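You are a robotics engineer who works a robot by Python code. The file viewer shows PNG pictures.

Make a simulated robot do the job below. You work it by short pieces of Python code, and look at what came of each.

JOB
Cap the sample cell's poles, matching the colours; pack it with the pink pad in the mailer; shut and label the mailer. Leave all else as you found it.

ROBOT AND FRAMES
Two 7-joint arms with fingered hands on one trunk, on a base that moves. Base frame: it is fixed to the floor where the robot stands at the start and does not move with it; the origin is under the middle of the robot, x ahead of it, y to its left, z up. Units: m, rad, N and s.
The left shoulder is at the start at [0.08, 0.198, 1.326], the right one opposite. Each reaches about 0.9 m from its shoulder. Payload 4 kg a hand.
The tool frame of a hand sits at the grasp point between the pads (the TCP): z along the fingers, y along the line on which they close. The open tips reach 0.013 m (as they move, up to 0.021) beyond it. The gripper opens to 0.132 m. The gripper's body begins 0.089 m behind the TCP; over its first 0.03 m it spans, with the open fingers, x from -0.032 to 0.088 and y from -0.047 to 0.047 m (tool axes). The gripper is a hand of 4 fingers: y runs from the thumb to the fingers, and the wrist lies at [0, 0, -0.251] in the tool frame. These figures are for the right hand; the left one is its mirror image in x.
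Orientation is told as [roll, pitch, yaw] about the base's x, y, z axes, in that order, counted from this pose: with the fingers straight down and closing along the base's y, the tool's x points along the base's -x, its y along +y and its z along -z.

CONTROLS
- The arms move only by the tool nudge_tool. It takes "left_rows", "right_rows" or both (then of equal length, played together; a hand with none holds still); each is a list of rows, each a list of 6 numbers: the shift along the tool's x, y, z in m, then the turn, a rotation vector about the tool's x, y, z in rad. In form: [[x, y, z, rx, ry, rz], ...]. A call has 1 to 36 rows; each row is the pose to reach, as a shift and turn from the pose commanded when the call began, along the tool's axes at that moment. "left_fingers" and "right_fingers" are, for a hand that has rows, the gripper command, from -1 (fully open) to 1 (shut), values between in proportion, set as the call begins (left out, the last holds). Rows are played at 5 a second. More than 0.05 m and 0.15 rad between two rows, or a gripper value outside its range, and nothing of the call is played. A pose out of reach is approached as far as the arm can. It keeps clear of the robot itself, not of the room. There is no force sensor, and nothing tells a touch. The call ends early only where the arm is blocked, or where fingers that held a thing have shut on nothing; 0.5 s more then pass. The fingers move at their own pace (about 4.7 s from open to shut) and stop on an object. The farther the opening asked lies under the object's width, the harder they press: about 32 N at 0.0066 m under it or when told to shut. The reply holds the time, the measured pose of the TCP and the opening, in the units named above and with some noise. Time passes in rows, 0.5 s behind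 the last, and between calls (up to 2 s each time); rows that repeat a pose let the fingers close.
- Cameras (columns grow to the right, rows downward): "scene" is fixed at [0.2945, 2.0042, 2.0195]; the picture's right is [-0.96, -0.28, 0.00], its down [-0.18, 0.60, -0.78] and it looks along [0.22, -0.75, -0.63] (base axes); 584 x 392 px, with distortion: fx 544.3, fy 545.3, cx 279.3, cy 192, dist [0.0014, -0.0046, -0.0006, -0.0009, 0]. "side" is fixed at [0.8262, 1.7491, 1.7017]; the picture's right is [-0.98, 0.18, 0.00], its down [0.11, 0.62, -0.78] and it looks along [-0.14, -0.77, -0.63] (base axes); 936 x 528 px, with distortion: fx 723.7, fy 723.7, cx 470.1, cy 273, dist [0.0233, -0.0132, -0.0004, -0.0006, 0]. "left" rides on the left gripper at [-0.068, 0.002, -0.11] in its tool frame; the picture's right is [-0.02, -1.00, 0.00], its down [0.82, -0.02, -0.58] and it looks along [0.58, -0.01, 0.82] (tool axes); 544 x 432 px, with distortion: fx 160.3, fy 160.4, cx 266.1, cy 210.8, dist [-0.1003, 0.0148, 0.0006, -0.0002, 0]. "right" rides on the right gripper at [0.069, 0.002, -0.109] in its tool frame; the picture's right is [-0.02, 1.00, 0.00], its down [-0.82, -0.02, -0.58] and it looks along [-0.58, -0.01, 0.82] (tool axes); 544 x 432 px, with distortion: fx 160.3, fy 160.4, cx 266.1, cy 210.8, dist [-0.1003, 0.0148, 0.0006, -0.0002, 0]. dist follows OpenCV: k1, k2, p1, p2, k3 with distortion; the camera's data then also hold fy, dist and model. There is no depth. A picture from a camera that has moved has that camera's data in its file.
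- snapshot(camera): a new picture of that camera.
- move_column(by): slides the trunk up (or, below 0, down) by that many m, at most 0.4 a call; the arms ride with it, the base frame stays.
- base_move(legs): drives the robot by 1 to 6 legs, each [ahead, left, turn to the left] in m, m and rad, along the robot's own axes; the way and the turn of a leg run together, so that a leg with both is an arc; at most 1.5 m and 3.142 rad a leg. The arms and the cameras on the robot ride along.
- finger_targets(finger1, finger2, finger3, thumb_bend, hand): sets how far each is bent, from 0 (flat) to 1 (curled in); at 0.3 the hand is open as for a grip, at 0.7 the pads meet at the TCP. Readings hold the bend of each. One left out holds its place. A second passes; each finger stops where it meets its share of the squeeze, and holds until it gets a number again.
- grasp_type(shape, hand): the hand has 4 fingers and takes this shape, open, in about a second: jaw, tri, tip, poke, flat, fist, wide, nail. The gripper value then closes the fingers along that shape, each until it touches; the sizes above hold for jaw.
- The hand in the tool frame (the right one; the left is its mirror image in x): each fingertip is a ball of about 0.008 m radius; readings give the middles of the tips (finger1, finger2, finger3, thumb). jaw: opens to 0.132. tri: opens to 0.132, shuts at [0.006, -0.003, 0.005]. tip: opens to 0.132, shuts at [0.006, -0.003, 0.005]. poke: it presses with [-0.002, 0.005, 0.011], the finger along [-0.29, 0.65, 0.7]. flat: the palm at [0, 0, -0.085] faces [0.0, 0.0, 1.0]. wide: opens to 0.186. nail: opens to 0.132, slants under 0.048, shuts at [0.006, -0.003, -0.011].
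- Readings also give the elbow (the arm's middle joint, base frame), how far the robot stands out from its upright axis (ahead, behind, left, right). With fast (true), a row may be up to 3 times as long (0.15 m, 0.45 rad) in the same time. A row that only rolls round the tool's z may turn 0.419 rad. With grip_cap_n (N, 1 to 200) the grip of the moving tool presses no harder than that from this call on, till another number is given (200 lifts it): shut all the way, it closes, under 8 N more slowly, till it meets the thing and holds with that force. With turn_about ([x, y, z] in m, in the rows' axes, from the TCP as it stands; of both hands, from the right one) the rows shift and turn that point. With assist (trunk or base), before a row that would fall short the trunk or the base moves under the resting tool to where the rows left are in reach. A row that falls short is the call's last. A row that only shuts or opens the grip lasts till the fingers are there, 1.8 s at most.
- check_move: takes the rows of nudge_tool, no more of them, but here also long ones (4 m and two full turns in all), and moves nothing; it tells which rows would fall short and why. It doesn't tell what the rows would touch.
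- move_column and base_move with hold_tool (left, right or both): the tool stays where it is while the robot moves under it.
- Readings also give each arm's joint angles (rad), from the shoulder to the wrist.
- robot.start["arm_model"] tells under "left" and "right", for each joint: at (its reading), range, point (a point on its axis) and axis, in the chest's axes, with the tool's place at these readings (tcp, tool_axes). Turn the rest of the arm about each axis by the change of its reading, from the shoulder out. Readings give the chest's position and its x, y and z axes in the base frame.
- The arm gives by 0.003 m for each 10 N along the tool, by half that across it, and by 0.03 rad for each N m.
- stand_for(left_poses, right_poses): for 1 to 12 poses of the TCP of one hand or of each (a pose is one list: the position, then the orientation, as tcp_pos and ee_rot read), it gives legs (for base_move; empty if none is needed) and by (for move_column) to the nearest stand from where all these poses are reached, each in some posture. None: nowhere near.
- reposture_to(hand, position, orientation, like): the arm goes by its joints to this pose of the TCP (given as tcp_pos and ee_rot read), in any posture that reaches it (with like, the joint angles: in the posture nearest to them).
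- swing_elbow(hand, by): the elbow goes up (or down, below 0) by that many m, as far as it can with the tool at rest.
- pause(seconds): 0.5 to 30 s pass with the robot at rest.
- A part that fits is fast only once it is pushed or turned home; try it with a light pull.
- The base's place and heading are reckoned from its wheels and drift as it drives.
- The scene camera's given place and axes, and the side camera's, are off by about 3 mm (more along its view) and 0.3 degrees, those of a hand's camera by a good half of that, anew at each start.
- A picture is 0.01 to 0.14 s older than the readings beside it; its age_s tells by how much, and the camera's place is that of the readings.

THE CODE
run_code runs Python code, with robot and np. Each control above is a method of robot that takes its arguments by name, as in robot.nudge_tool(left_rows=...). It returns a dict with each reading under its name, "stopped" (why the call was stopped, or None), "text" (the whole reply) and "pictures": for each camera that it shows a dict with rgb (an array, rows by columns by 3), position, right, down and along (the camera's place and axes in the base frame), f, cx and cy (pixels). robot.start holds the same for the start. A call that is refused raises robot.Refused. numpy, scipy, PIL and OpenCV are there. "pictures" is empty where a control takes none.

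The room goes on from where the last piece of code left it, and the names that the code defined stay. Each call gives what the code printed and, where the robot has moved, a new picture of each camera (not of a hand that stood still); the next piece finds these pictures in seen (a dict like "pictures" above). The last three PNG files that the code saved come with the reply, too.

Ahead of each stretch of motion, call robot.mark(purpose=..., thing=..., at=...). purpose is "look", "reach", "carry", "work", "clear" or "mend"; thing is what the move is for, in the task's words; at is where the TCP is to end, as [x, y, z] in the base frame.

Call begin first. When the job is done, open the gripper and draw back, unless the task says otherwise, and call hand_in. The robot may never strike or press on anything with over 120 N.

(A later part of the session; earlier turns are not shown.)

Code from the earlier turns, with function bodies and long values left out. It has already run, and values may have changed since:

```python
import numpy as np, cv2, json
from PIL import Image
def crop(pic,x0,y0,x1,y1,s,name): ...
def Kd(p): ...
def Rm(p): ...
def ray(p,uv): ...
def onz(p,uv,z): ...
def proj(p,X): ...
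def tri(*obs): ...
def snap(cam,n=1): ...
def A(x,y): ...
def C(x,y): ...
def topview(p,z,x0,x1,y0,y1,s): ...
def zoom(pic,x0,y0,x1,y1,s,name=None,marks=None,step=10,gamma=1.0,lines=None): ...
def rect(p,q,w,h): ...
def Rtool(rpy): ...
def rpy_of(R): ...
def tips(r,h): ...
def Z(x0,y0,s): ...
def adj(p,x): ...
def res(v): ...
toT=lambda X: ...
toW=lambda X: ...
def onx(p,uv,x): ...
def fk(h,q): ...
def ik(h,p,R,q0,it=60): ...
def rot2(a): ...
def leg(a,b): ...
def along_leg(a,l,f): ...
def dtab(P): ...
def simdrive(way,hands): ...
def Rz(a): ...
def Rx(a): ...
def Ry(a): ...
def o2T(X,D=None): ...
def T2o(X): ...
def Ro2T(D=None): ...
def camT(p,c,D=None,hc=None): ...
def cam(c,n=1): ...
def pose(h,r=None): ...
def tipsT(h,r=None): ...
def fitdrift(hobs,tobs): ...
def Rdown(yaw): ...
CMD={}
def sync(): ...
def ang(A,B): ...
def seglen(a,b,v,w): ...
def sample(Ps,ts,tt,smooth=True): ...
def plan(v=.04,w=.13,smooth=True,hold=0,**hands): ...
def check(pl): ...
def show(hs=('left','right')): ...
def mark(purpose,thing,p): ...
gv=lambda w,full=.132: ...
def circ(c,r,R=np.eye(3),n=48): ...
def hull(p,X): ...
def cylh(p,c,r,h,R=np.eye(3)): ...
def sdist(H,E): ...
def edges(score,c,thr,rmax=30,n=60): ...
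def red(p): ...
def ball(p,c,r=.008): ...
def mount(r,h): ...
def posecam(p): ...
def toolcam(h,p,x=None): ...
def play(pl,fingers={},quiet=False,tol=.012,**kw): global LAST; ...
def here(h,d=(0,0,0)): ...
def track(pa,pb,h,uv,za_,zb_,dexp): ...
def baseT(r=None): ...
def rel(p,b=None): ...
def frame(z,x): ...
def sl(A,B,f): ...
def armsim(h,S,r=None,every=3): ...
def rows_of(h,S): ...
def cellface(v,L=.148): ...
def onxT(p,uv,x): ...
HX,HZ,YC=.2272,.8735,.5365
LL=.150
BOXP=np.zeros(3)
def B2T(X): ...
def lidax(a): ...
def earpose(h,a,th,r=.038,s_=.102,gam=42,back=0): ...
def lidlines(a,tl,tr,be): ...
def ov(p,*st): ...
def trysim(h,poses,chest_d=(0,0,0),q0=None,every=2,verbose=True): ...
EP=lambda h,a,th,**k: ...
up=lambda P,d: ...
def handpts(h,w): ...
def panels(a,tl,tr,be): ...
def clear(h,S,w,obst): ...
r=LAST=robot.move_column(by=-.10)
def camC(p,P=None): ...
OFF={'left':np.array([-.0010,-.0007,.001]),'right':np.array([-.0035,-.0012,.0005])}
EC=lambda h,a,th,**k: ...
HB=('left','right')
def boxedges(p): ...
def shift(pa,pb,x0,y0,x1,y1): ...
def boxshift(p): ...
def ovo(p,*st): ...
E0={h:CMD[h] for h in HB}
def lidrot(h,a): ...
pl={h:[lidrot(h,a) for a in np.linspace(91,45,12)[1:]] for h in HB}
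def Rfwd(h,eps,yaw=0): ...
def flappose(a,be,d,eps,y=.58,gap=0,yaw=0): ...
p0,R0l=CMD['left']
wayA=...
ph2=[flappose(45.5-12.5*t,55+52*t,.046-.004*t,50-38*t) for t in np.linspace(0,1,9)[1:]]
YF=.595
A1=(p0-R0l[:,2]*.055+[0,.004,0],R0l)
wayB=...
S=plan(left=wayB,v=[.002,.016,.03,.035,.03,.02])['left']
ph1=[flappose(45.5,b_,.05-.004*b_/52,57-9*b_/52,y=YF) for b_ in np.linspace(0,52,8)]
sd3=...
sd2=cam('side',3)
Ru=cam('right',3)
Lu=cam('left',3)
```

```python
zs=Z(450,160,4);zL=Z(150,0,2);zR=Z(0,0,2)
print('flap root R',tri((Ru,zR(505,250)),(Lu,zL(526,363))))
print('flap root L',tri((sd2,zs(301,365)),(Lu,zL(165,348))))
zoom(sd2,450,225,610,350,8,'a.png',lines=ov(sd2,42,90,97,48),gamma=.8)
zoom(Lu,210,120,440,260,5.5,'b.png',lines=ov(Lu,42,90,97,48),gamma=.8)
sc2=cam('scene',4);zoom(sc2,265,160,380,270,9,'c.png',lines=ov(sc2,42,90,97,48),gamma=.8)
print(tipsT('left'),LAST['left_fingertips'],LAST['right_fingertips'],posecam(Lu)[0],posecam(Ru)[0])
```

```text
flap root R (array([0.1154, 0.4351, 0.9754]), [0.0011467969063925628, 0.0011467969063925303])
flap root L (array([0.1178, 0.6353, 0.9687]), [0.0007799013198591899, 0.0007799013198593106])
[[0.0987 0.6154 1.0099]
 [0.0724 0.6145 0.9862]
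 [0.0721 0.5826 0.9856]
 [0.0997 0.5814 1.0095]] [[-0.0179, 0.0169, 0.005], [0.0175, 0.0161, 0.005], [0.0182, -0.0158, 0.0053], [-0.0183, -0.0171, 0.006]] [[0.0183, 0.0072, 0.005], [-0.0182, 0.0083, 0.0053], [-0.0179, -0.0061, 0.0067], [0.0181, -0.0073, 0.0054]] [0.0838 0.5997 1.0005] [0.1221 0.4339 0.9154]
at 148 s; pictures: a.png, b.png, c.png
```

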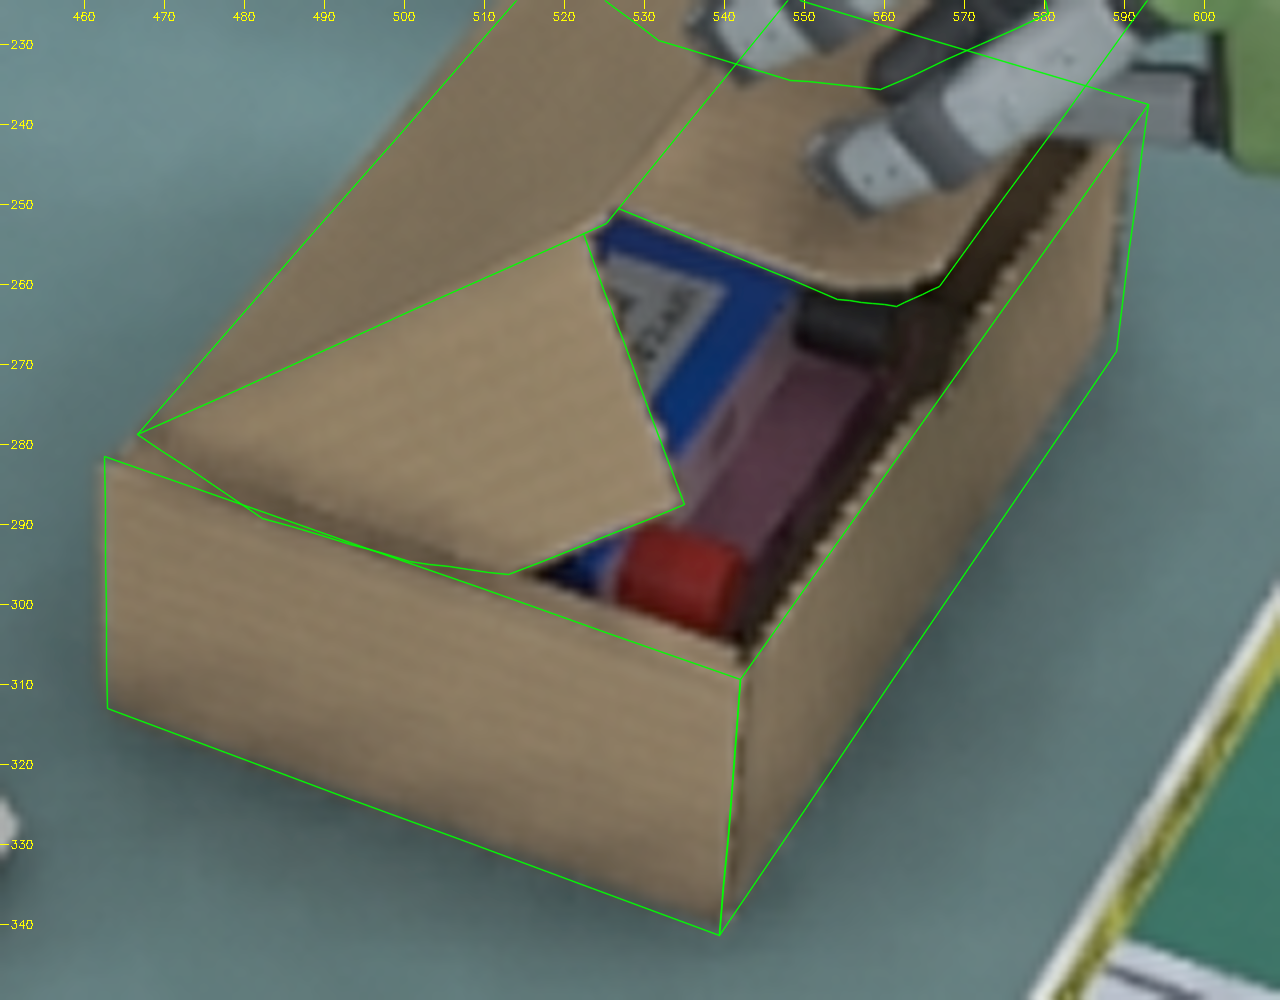

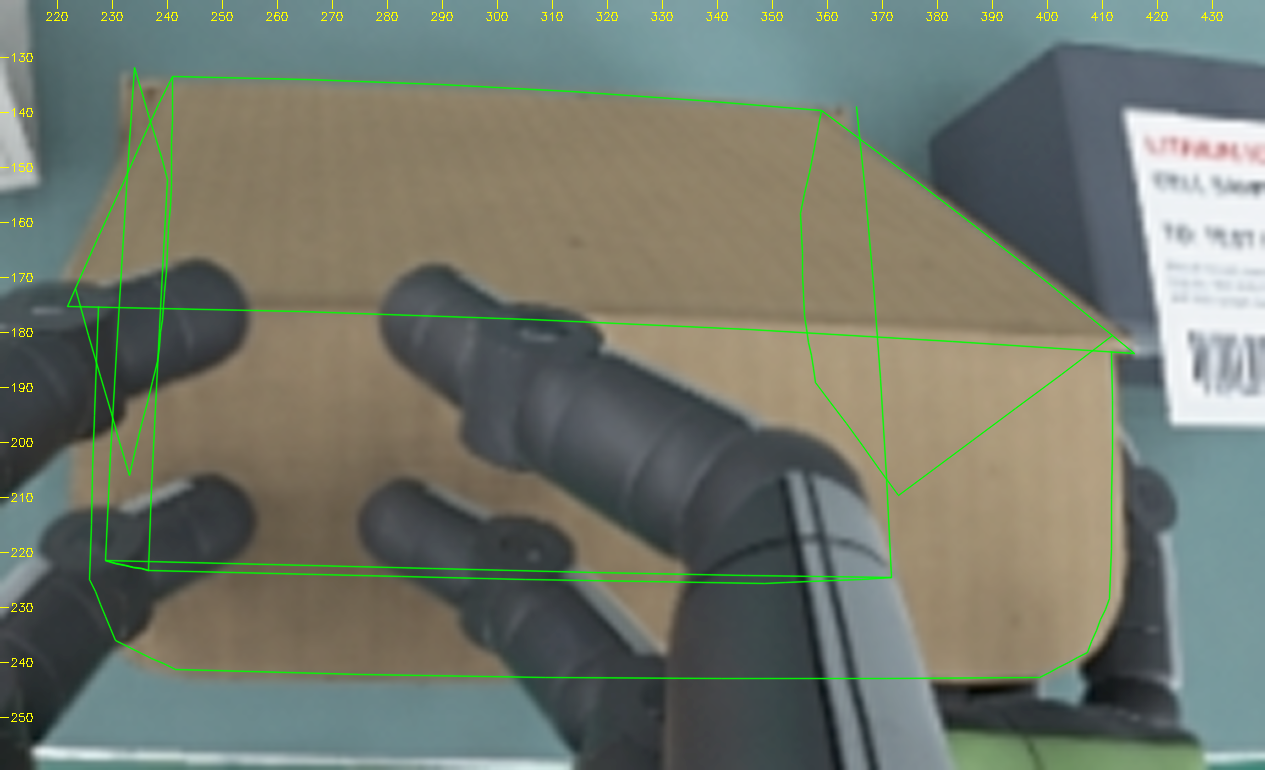

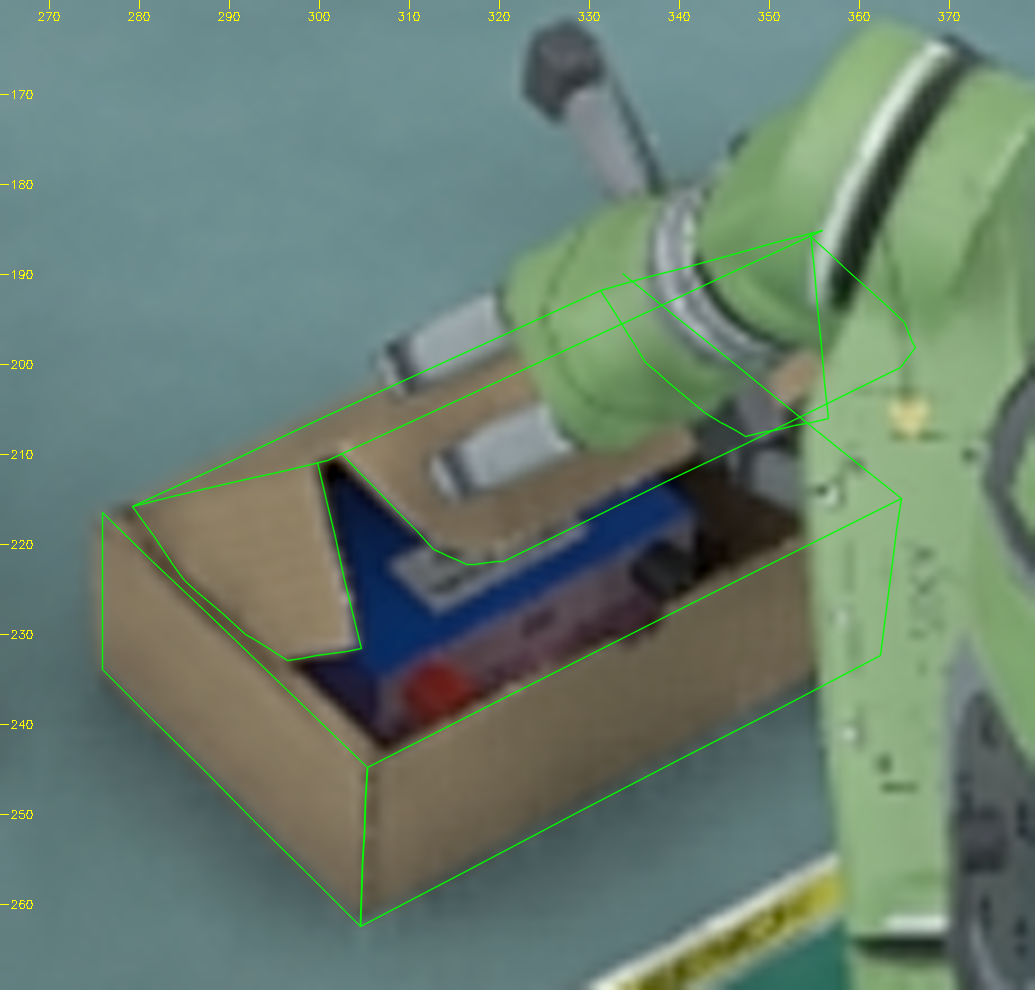

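```python
def ballL(P=None):
    p,R=P or CMD['left'];return p+R@[.018,0,.005]
def atball(B,eps,yaw=0):
    R=Rfwd('left',eps,yaw);return np.array(B)-R@[.018,0,.005],R
B=ballL();print(B)
play(plan(left=[atball(B+[.002,0,-.0105],46)],right=[lidrot('right',43.5)],v=.004))
Ru=cam('right',2);sd3=cam('side',3)
play(plan(right=[here('right')]),fingers={'right':gv(.016,.186)})
sd2=cam('side',3);boxshift(sd2);Rv=cam('right',2);Lu=cam('left',3)
Image.fromarray(np.hstack([zoom(p,450,200,610,350,4.2,lines=ov(p,43,90,90,56)) for p in(sd3,sd2)])).save('a.png')
Image.fromarray(np.hstack([zoom(p,0,60,344,330,2,step=20,gamma=.7) for p in(Ru,Rv)])).save('b.png')
zoom(Lu,210,120,440,260,5.5,'c.png',lines=ov(Lu,43,90,90,56),gamma=.8);show(['left'])
```

```text
[0.0728 0.5966 0.9845]
left t 149.1 p [0.0823 0.5975 0.9917] err mm [-2.1  0.9  1.6] rot err [-0.004  0.001 -0.   ] w 0.0179 q [-0.489, -0.581, 1.265, 1.74, 0.393, -2.117, 2.618] elbow [-0.2936  0.7063  0.9685]
right t 149.1 p [0.1216 0.4333 0.9142] err mm [ 0.6 -0.2 -0.9] rot err [-0.009 -0.     0.003] w 0.0001 q [-0.529, -0.901, 1.054, 1.552, -0.906, -0.77, 2.969] elbow [-0.3893  0.295   0.9507]
right t 150.6 p [0.1203 0.4336 0.9166] err mm [-0.8  0.1  1.5] rot err [-0.006 -0.006  0.005] w 0.0215 q [-0.529, -0.902, 1.051, 1.557, -0.913, -0.764, 2.974] elbow [-0.3905  0.2944  0.95  ]
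BL 1.0 [0.8068 0.6072] [-2.1  0.8 -0. ]
FL 0.998 [0.9312 0.3428] [-1.8  0.   0. ]
FR 0.905 [-1.5855  9.7705] [-8.8 31.   0. ]
left t 150.6 p [0.0809 0.5977 0.993 ] err mm [-3.4  1.1  2.9] rot err [-0.003  0.002 -0.001] w 0.0167 q [-0.489, -0.581, 1.267, 1.74, 0.393, -2.121, 2.62] elbow [-0.2936  0.7063  0.9685]
at 151 s; pictures: scene, right, left, side, a.png, b.png, c.png
```

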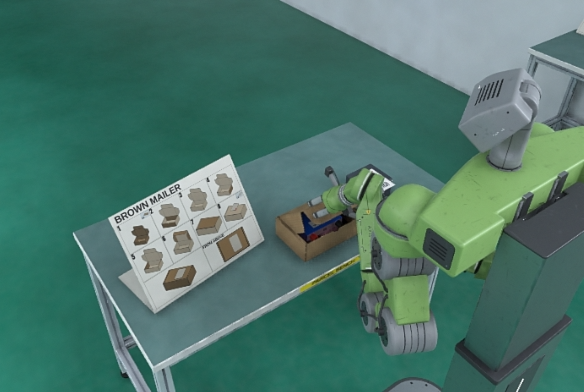

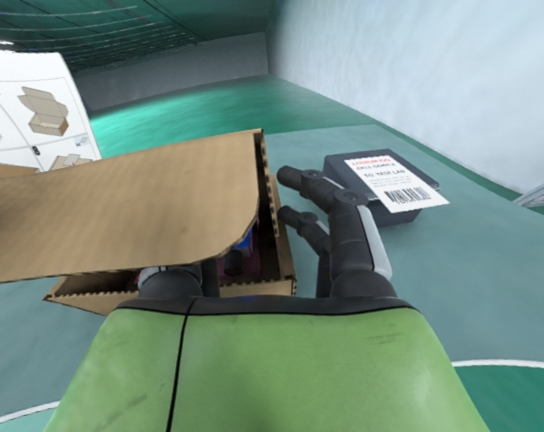

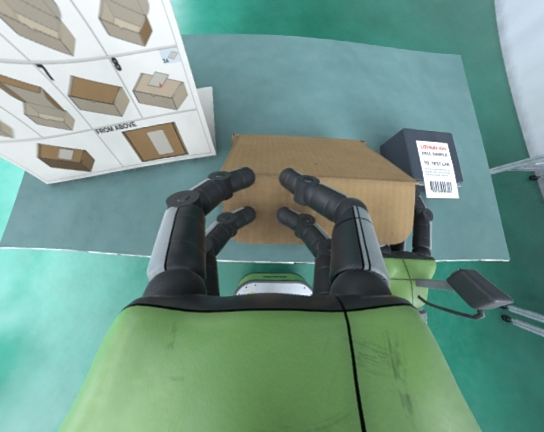

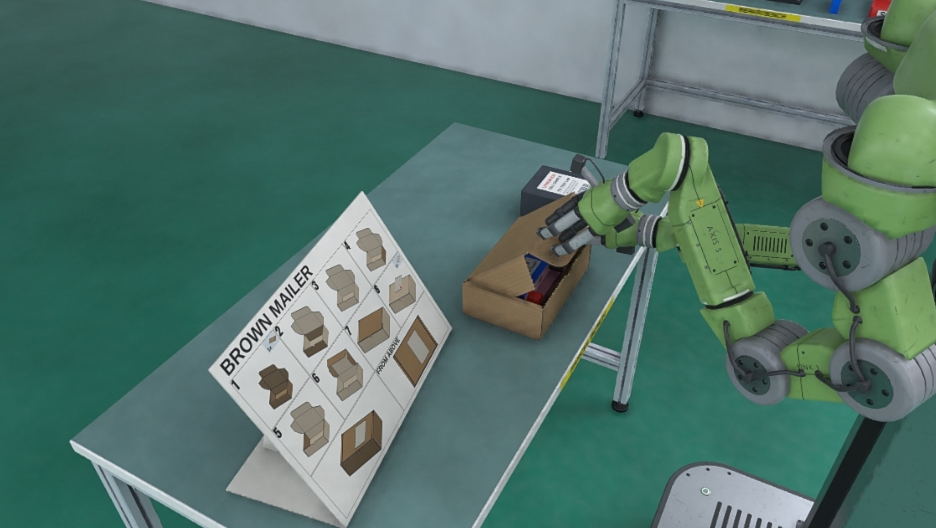

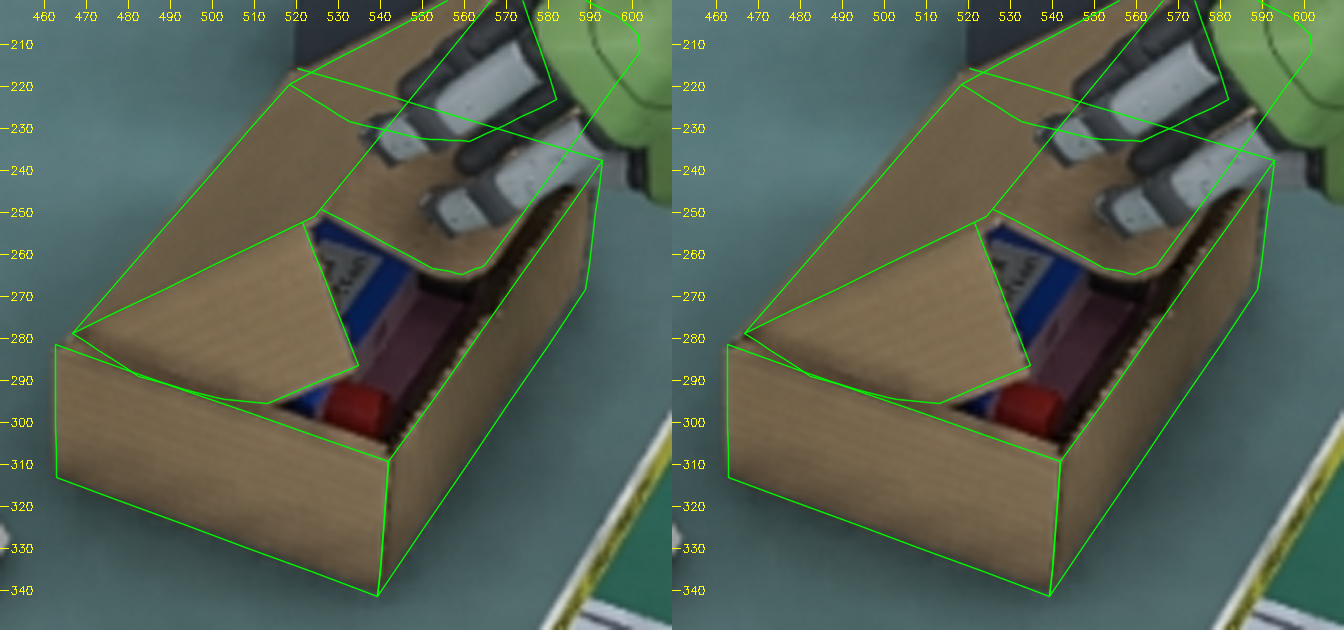

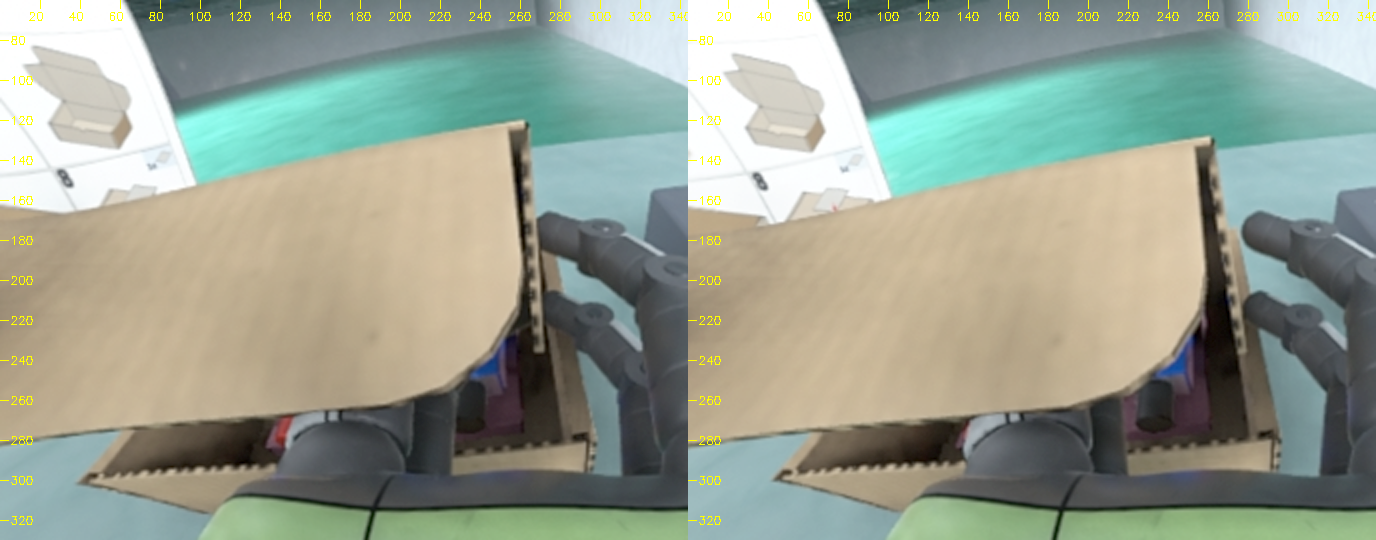

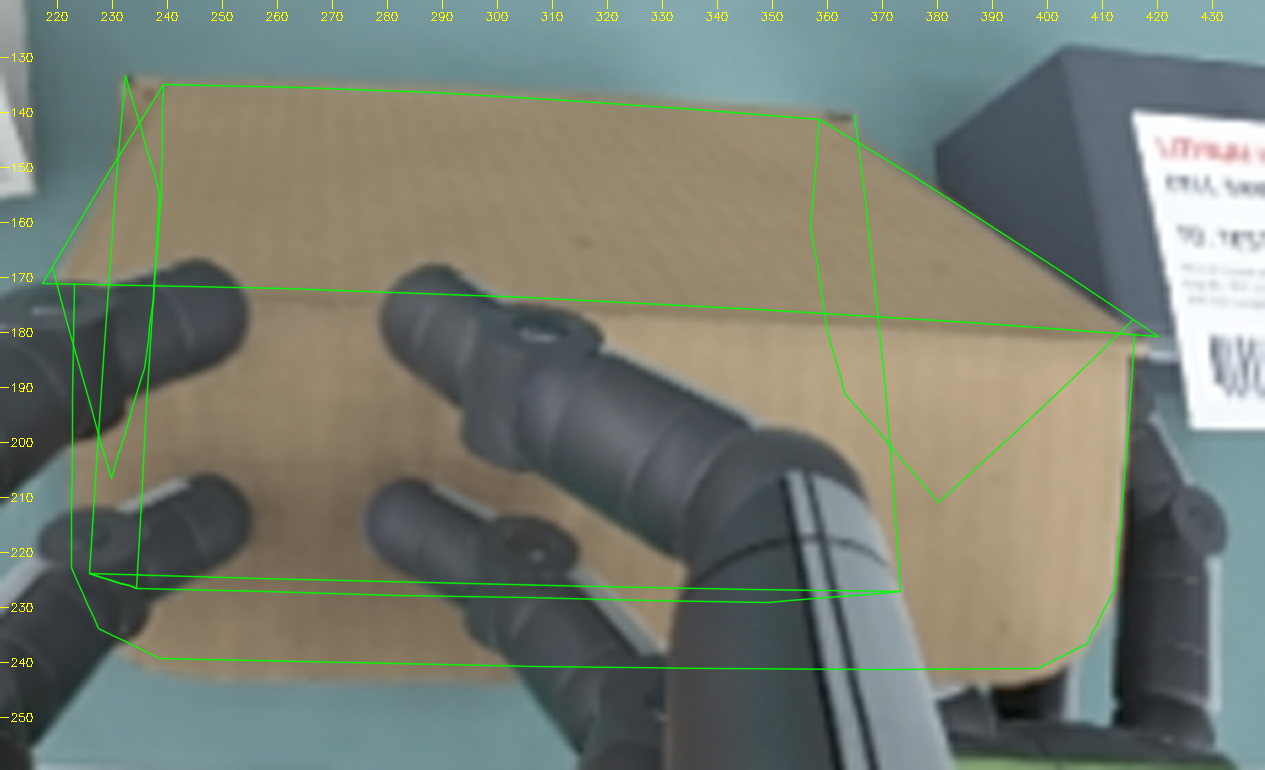

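```python
def ballmodel(a,be,d):
    u,n=lidax(a);ps=np.radians(a-be);f=np.array([-np.cos(ps),0,np.sin(ps)]);m=np.array([np.sin(ps),0,np.cos(ps)])
    return B2T(np.array([HX,YF,HZ])+u*LL+f*d+m*.0105)
print(ballL(),ballL(pose('left')),ballmodel(41.5,52,.040))
p0,R0r=CMD['right'];RPR=Rfwd('right',45,65)
wayR=[(p0+[-.055,-.004,.004],R0r),([.055,.365,.935],sl(R0r,RPR,.3)),([.075,.355,.96],RPR)]
S=plan(right=wayR,v=[.016,.03,.03])['right'];print(clear('right',S,.018,np.vstack(panels(41.5,90,90,53))))
if 'every row' in check({'right':S})['text']:
    mark('clear',"mailer lid's side flaps",S[-1][0]);play({'right':S})
    Ru=cam('right',3)
    zoom(Ru,130,20,430,280,4,'a.png',step=20,lines=ov(Ru,41.5,90,90,53),gamma=.8)
```

```text
[0.0748 0.5966 0.974 ] [0.0714 0.5976 0.9769] [0.0711 0.5966 0.9759]
[ 3  4  4  7  6 23 38 42 46 49 50 50 51 52 52]
check 15 right hand would fall short: row 7, 8, 9, 10, 11, 12, 13, 14, 15 (row 7: the arm would meet the robot's body; short by 0.008 m and 0.07 rad; another posture of the arm reaches the last pose; with assist the robot looks for a place from which the rows are in reach)
right fingertips at the last pose, as now bent (base frame): [[0.381, 0.665, 0.969], [0.358, 0.654, 0.944], [0.345, 0.685, 0.944], [0.367, 0.699, 0.969]]
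at 151 s; pictures: scene, side
```

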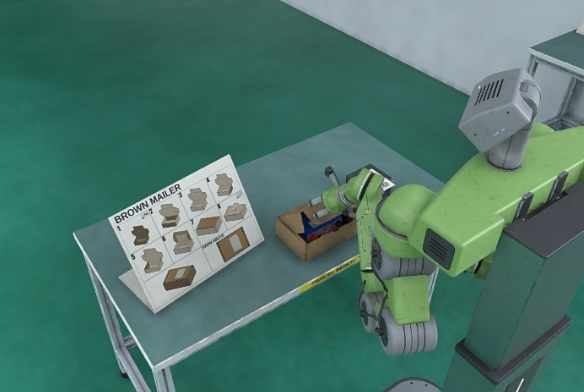

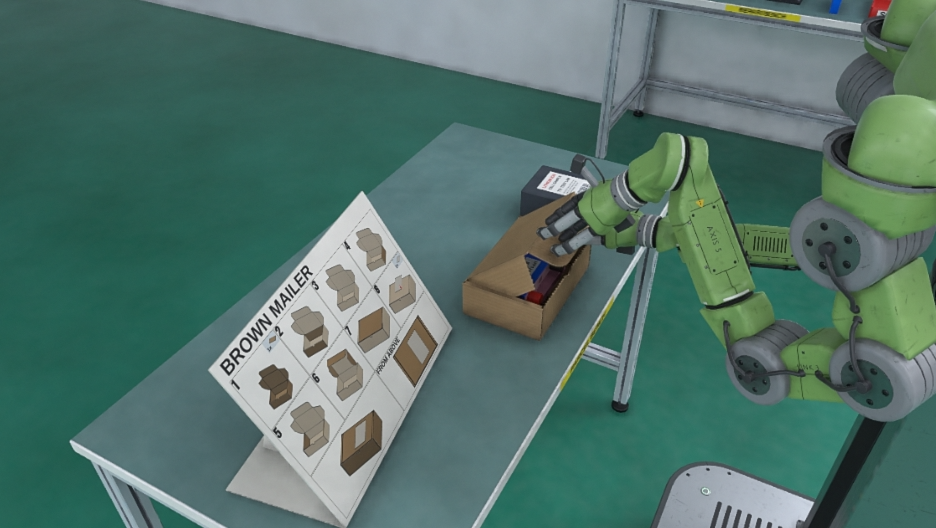

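```python
best=None
for i,wy in enumerate([
 [(p0+[-.05,-.004,.004],R0r),([.068,.385,.925],R0r),([.115,.35,.945],sl(R0r,RPR,.15)),([.115,.345,.96],sl(R0r,RPR,.6)),([.09,.355,.965],RPR)],
 [(p0+[-.05,-.004,.004],R0r),([.068,.385,.925],R0r),([.135,.345,.95],Rfwd('right',25,-5)),([.135,.34,.96],Rfwd('right',45,25)),([.10,.355,.965],RPR)]]):
    S=plan(right=wy,v=[.016,.03,.035,.03,.03])['right'];cl=clear('right',S,.018,np.vstack(panels(41.5,90,90,53)));print(cl)
    if 'every row' in check({'right':S})['text']: best=S;break
if best:
    mark('clear',"mailer lid's side flaps",S[-1][0]);play({'right':best})
    Ru=cam('right',3)
    zoom(Ru,130,20,430,280,4,'a.png',step=20,lines=ov(Ru,41.5,90,90,53),gamma=.8)
```

```text
[ 3  4  3  2 12 26 38 44 48 50 53 55 54 53 53 53]
check 16 every row is in reach
right fingertips at the last pose, as now bent (base frame): [[0.392, 0.655, 0.974], [0.369, 0.644, 0.949], [0.356, 0.675, 0.949], [0.378, 0.688, 0.974]]
!! stopped in row 8 (right hand): the arm was blocked (arm near the robot's body); the commanded pose is now the measured one ["stopped in row 8 (right hand): the arm was blocked (arm near the robot's body); the commanded pose is now the measured one"]
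OFF COURSE
right t 153.5 p [0.105  0.3518 0.9364] err mm [ 15.   -3.2 -28.6] rot err [ 0.352 -0.451 -1.066] w 0.0174 q [-0.04, -1.18, 1.208, 1.716, 0.169, -0.478, 1.682] elbow [-0.4465  0.3259  0.9812]
Traceback (most recent call last):
  File "code72", line 9, in <module>
    mark('clear',"mailer lid's side flaps",S[-1][0]);play({'right':best})
                                                     ~~~~^^^^^^^^^^^^^^^^
  File "code19", line 25, in play
    print('OFF COURSE');show(pl);raise RuntimeError('stopped')
                                 ^^^^^^^^^^^^^^^^^^^^^^^^^^^^^
RuntimeError: stopped
at 154 s; pictures: scene, right, left, side
```

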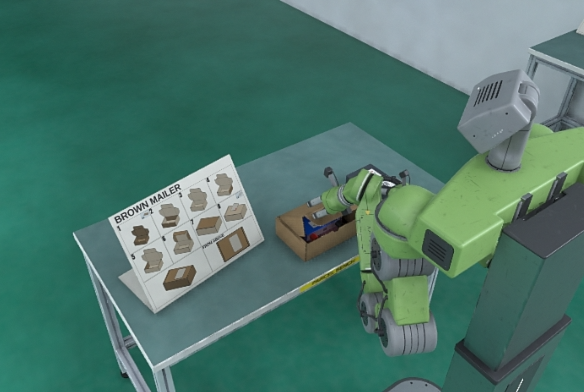

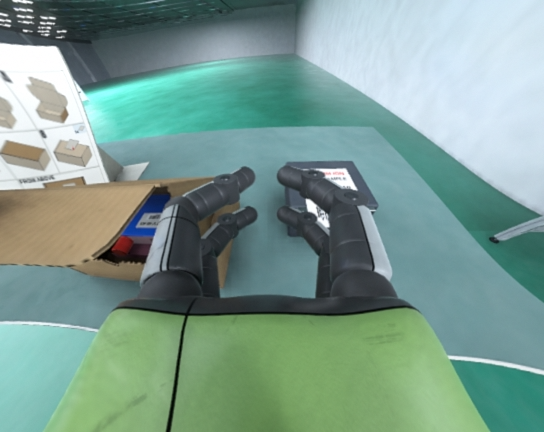

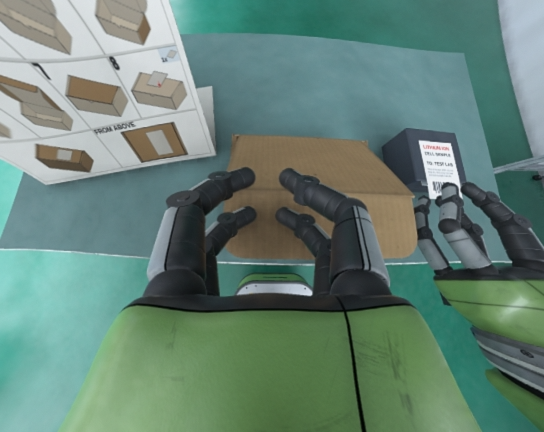

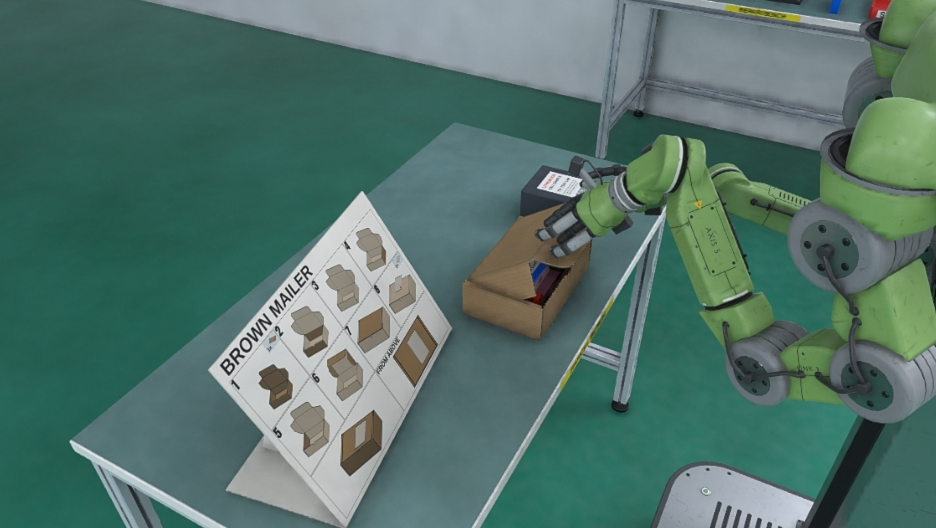

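```python
show();print(LAST['text'])
Ru=cam('right',3);Lu=cam('left',3);sd2=cam('side',4);boxshift(sd2)
print(posecam(Ru)[0],posecam(Lu)[0],ballL(pose('left')))
zoom(sd2,450,200,610,350,7,'a.png',lines=ov(sd2,35,90,90,35),gamma=.8)
zoom(Lu,210,120,440,280,5.5,'b.png',lines=ov(Lu,35,90,90,35),gamma=.8)
zoom(Ru,0,150,260,320,5,'c.png',lines=ov(Ru,35,90,90,35),gamma=.8);
```

```text
left t 153.5 p [0.084  0.5979 0.9891] err mm [-0.3  1.3 -1. ] rot err [ 0.001 -0.001  0.001] w 0.017 q [-0.487, -0.593, 1.286, 1.719, 0.382, -2.101, 2.609] elbow [-0.2953  0.7088  0.9665]
right t 153.5 p [0.105  0.3518 0.9364] err mm [ 15.   -3.2 -28.6] rot err [ 0.352 -0.451 -1.066] w 0.0174 q [-0.04, -1.18, 1.208, 1.716, 0.169, -0.478, 1.682] elbow [-0.4465  0.3259  0.9812]
time: 153.5
left_tcp_pos: [0.5283, 0.8478, 0.9891]
left_ee_rot: [0.002, -0.769, -0.73]
left_gripper_width: 0.017
left_shape: wide
left_bend: [0.65, 0.65, 0.65, 0.65]
left_fingertips: [[-0.0179, 0.0169, 0.005], [0.0179, 0.0163, 0.0053], [0.0182, -0.0161, 0.0055], [-0.0183, -0.0171, 0.006]]
left_joint angles: [-0.487, -0.593, 1.286, 1.719, 0.382, -2.101, 2.609]
left_elbow: [0.3194, 1.1832, 0.9665]
right_tcp_pos: [0.38, 0.6503, 0.9364]
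right_ee_rot: [-0.162, 1.326, 2.306]
right_gripper_width: 0.0174
right_shape: wide
right_bend: [0.65, 0.65, 0.65, 0.65]
right_fingertips: [[0.0179, 0.0161, 0.0057], [-0.0187, 0.0167, 0.0048], [-0.0181, -0.0162, 0.0044], [0.018, -0.0159, 0.004]]
right_joint angles: [-0.04, -1.18, 1.208, 1.716, 0.169, -0.478, 1.682]
right_elbow: [-0.0485, 0.9984, 0.9812]
right joints allow a turn about the tool's z of: [1.222, -4.712]
trunk travel left (down, up): [-0.622, 0.218]
robot x, y, heading: [0.1127, 1.1286, -0.736]
stands out: [0.539, 0.275, 0.318, 0.275]
chest position: [0.1138, 1.1261, 1.2127]
chest axes: [[0.7439, -0.6683, 0.0], [0.6683, 0.7439, 0.0004], [-0.0003, -0.0003, 1.0]]
stopped in row 8 (right hand): the arm was blocked (arm near the robot's body); the commanded pose is now the measured one
BL 1.0 [0.798  0.6219] [-2.1  0.8  0. ]
FL 0.998 [0.8478 0.3367] [-1.7  0.1  0. ]
FR 0.894 [-0.9454  7.8879] [-7.7 24.8  0. ]
[0.1042 0.3521 0.937 ] [0.0862 0.598  0.988 ] [0.0745 0.5979 0.973 ]
at 154 s; pictures: a.png, b.png, c.png
```

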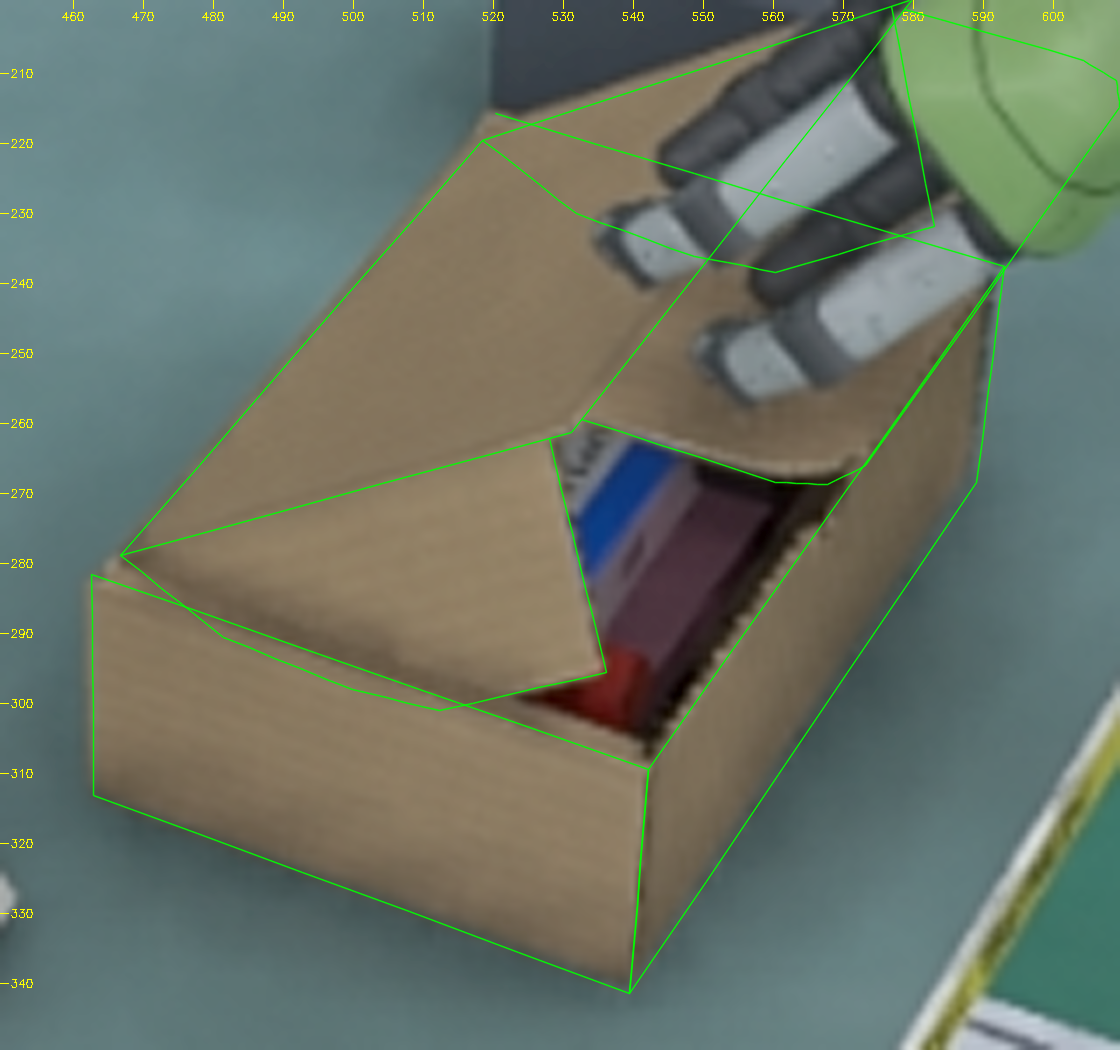

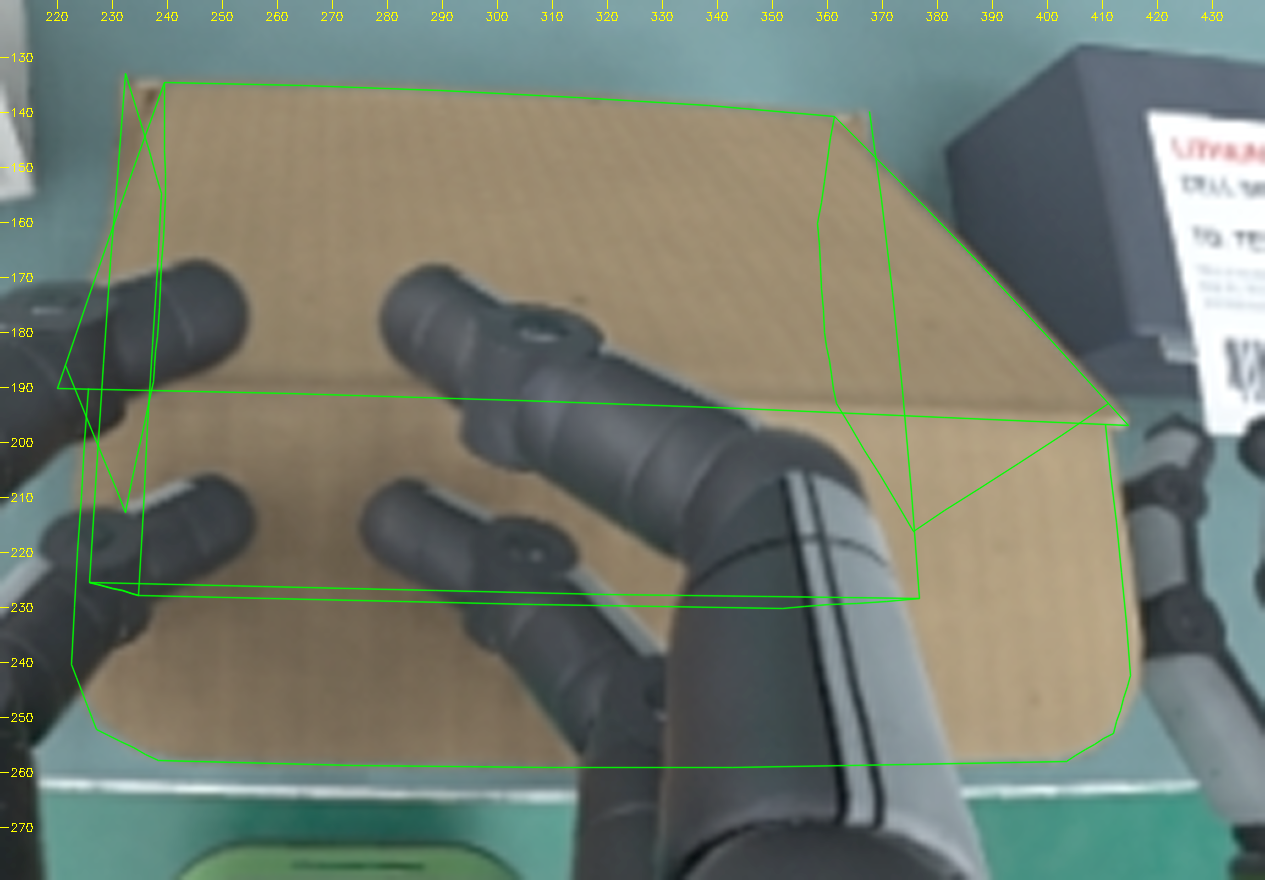

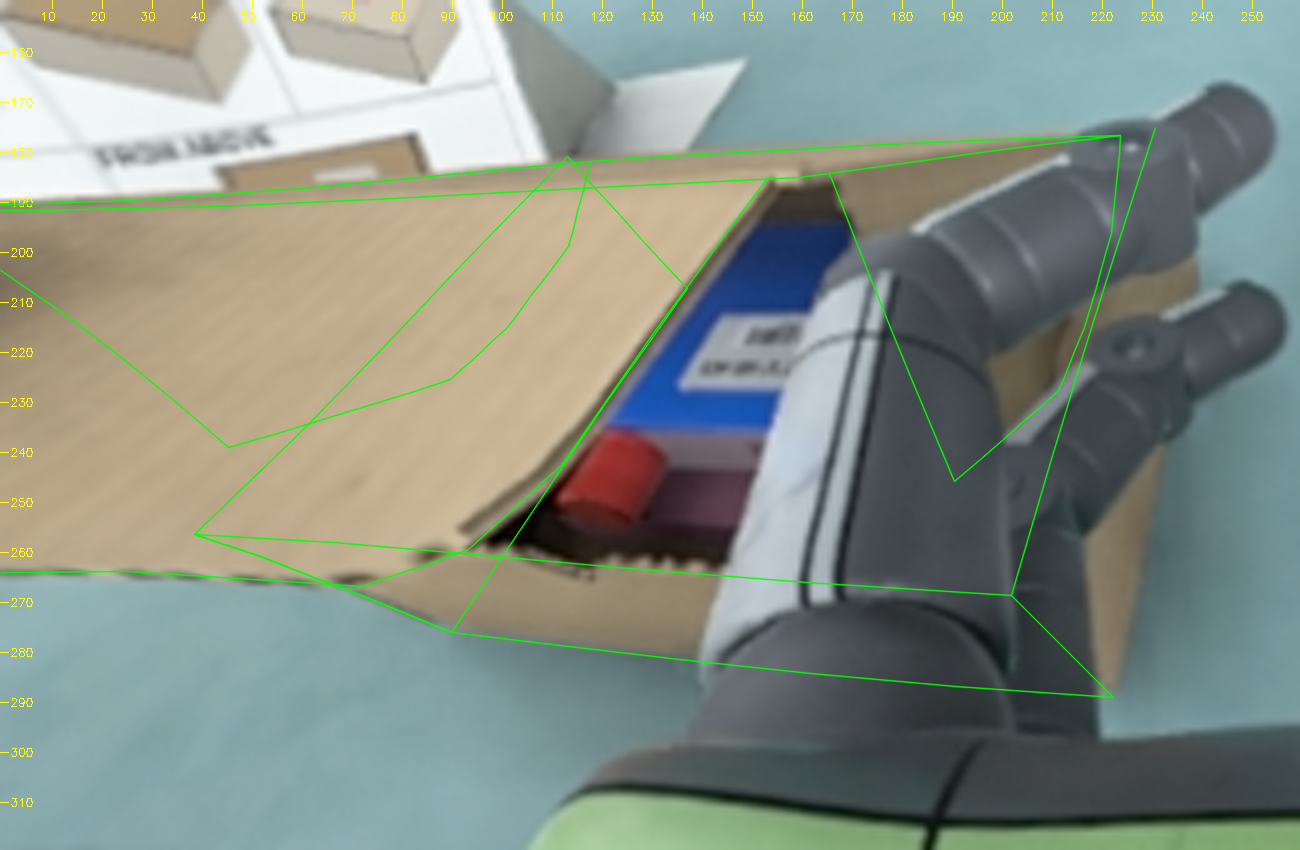

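```python
pr=pose('right');pc_=posecam(Ru);CMD['right']=((pr[0]+pc_[0])/2,sl(pr[1],pc_[1],.5))
def xz(*obs):
    A=[];b=[]
    for p,uv in obs:
        o,v=ray(p,uv);n=np.array([v[2],-v[0]]);n/=np.linalg.norm(n);A.append(n);b.append(n@o[[0,2]])
    A=np.array(A);b=np.array(b);x=np.linalg.lstsq(A,b,rcond=None)[0];return x,np.round((A@x-b)*1e3,1)
print('tip',xz((Lu,Z(210,120,5.5)(350,765)),(Ru,Z(0,150,5)(200,571)),(sd2,Z(450,200,7)(900,412))))
mark('mend',"mailer lid's front flap",atball([.072,.5966,.89],12)[0])
B=ballL()
play(plan(left=[atball(B+[-.010,0,.003],45),atball([.030,B[1],.9775],40)],v=.01))
Ru=cam('right',3);Lu=cam('left',3);sd2=cam('side',4)
print(ballL(pose('left')),ballL(posecam(Lu)))
zoom(sd2,500,215,620,315,9,'a.png',lines=ov(sd2,35,90,90,35),gamma=.8)
zoom(Lu,210,130,350,250,8,'b.png',lines=ov(Lu,35,90,90,35),gamma=.8)
zoom(Ru,0,150,200,320,5,'c.png',lines=ov(Ru,35,90,90,35),gamma=.8);
```

```text
tip (array([0.0358, 0.9604]), array([ 0.1, -0.4,  0.3]))
left t 154.9 p [0.0362 0.5991 0.9943] err mm [-1.6  2.5 -0.2] rot err [-0.001 -0.    -0.002] w 0.0175 q [-0.627, -0.77, 1.194, 1.984, 0.194, -2.0, 2.639] elbow [-0.3437  0.7357  0.9516]
[0.0284 0.5991 0.9773] [0.032  0.5981 0.9757]
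at 155 s; pictures: scene, left, side, a.png, b.png, c.png
```

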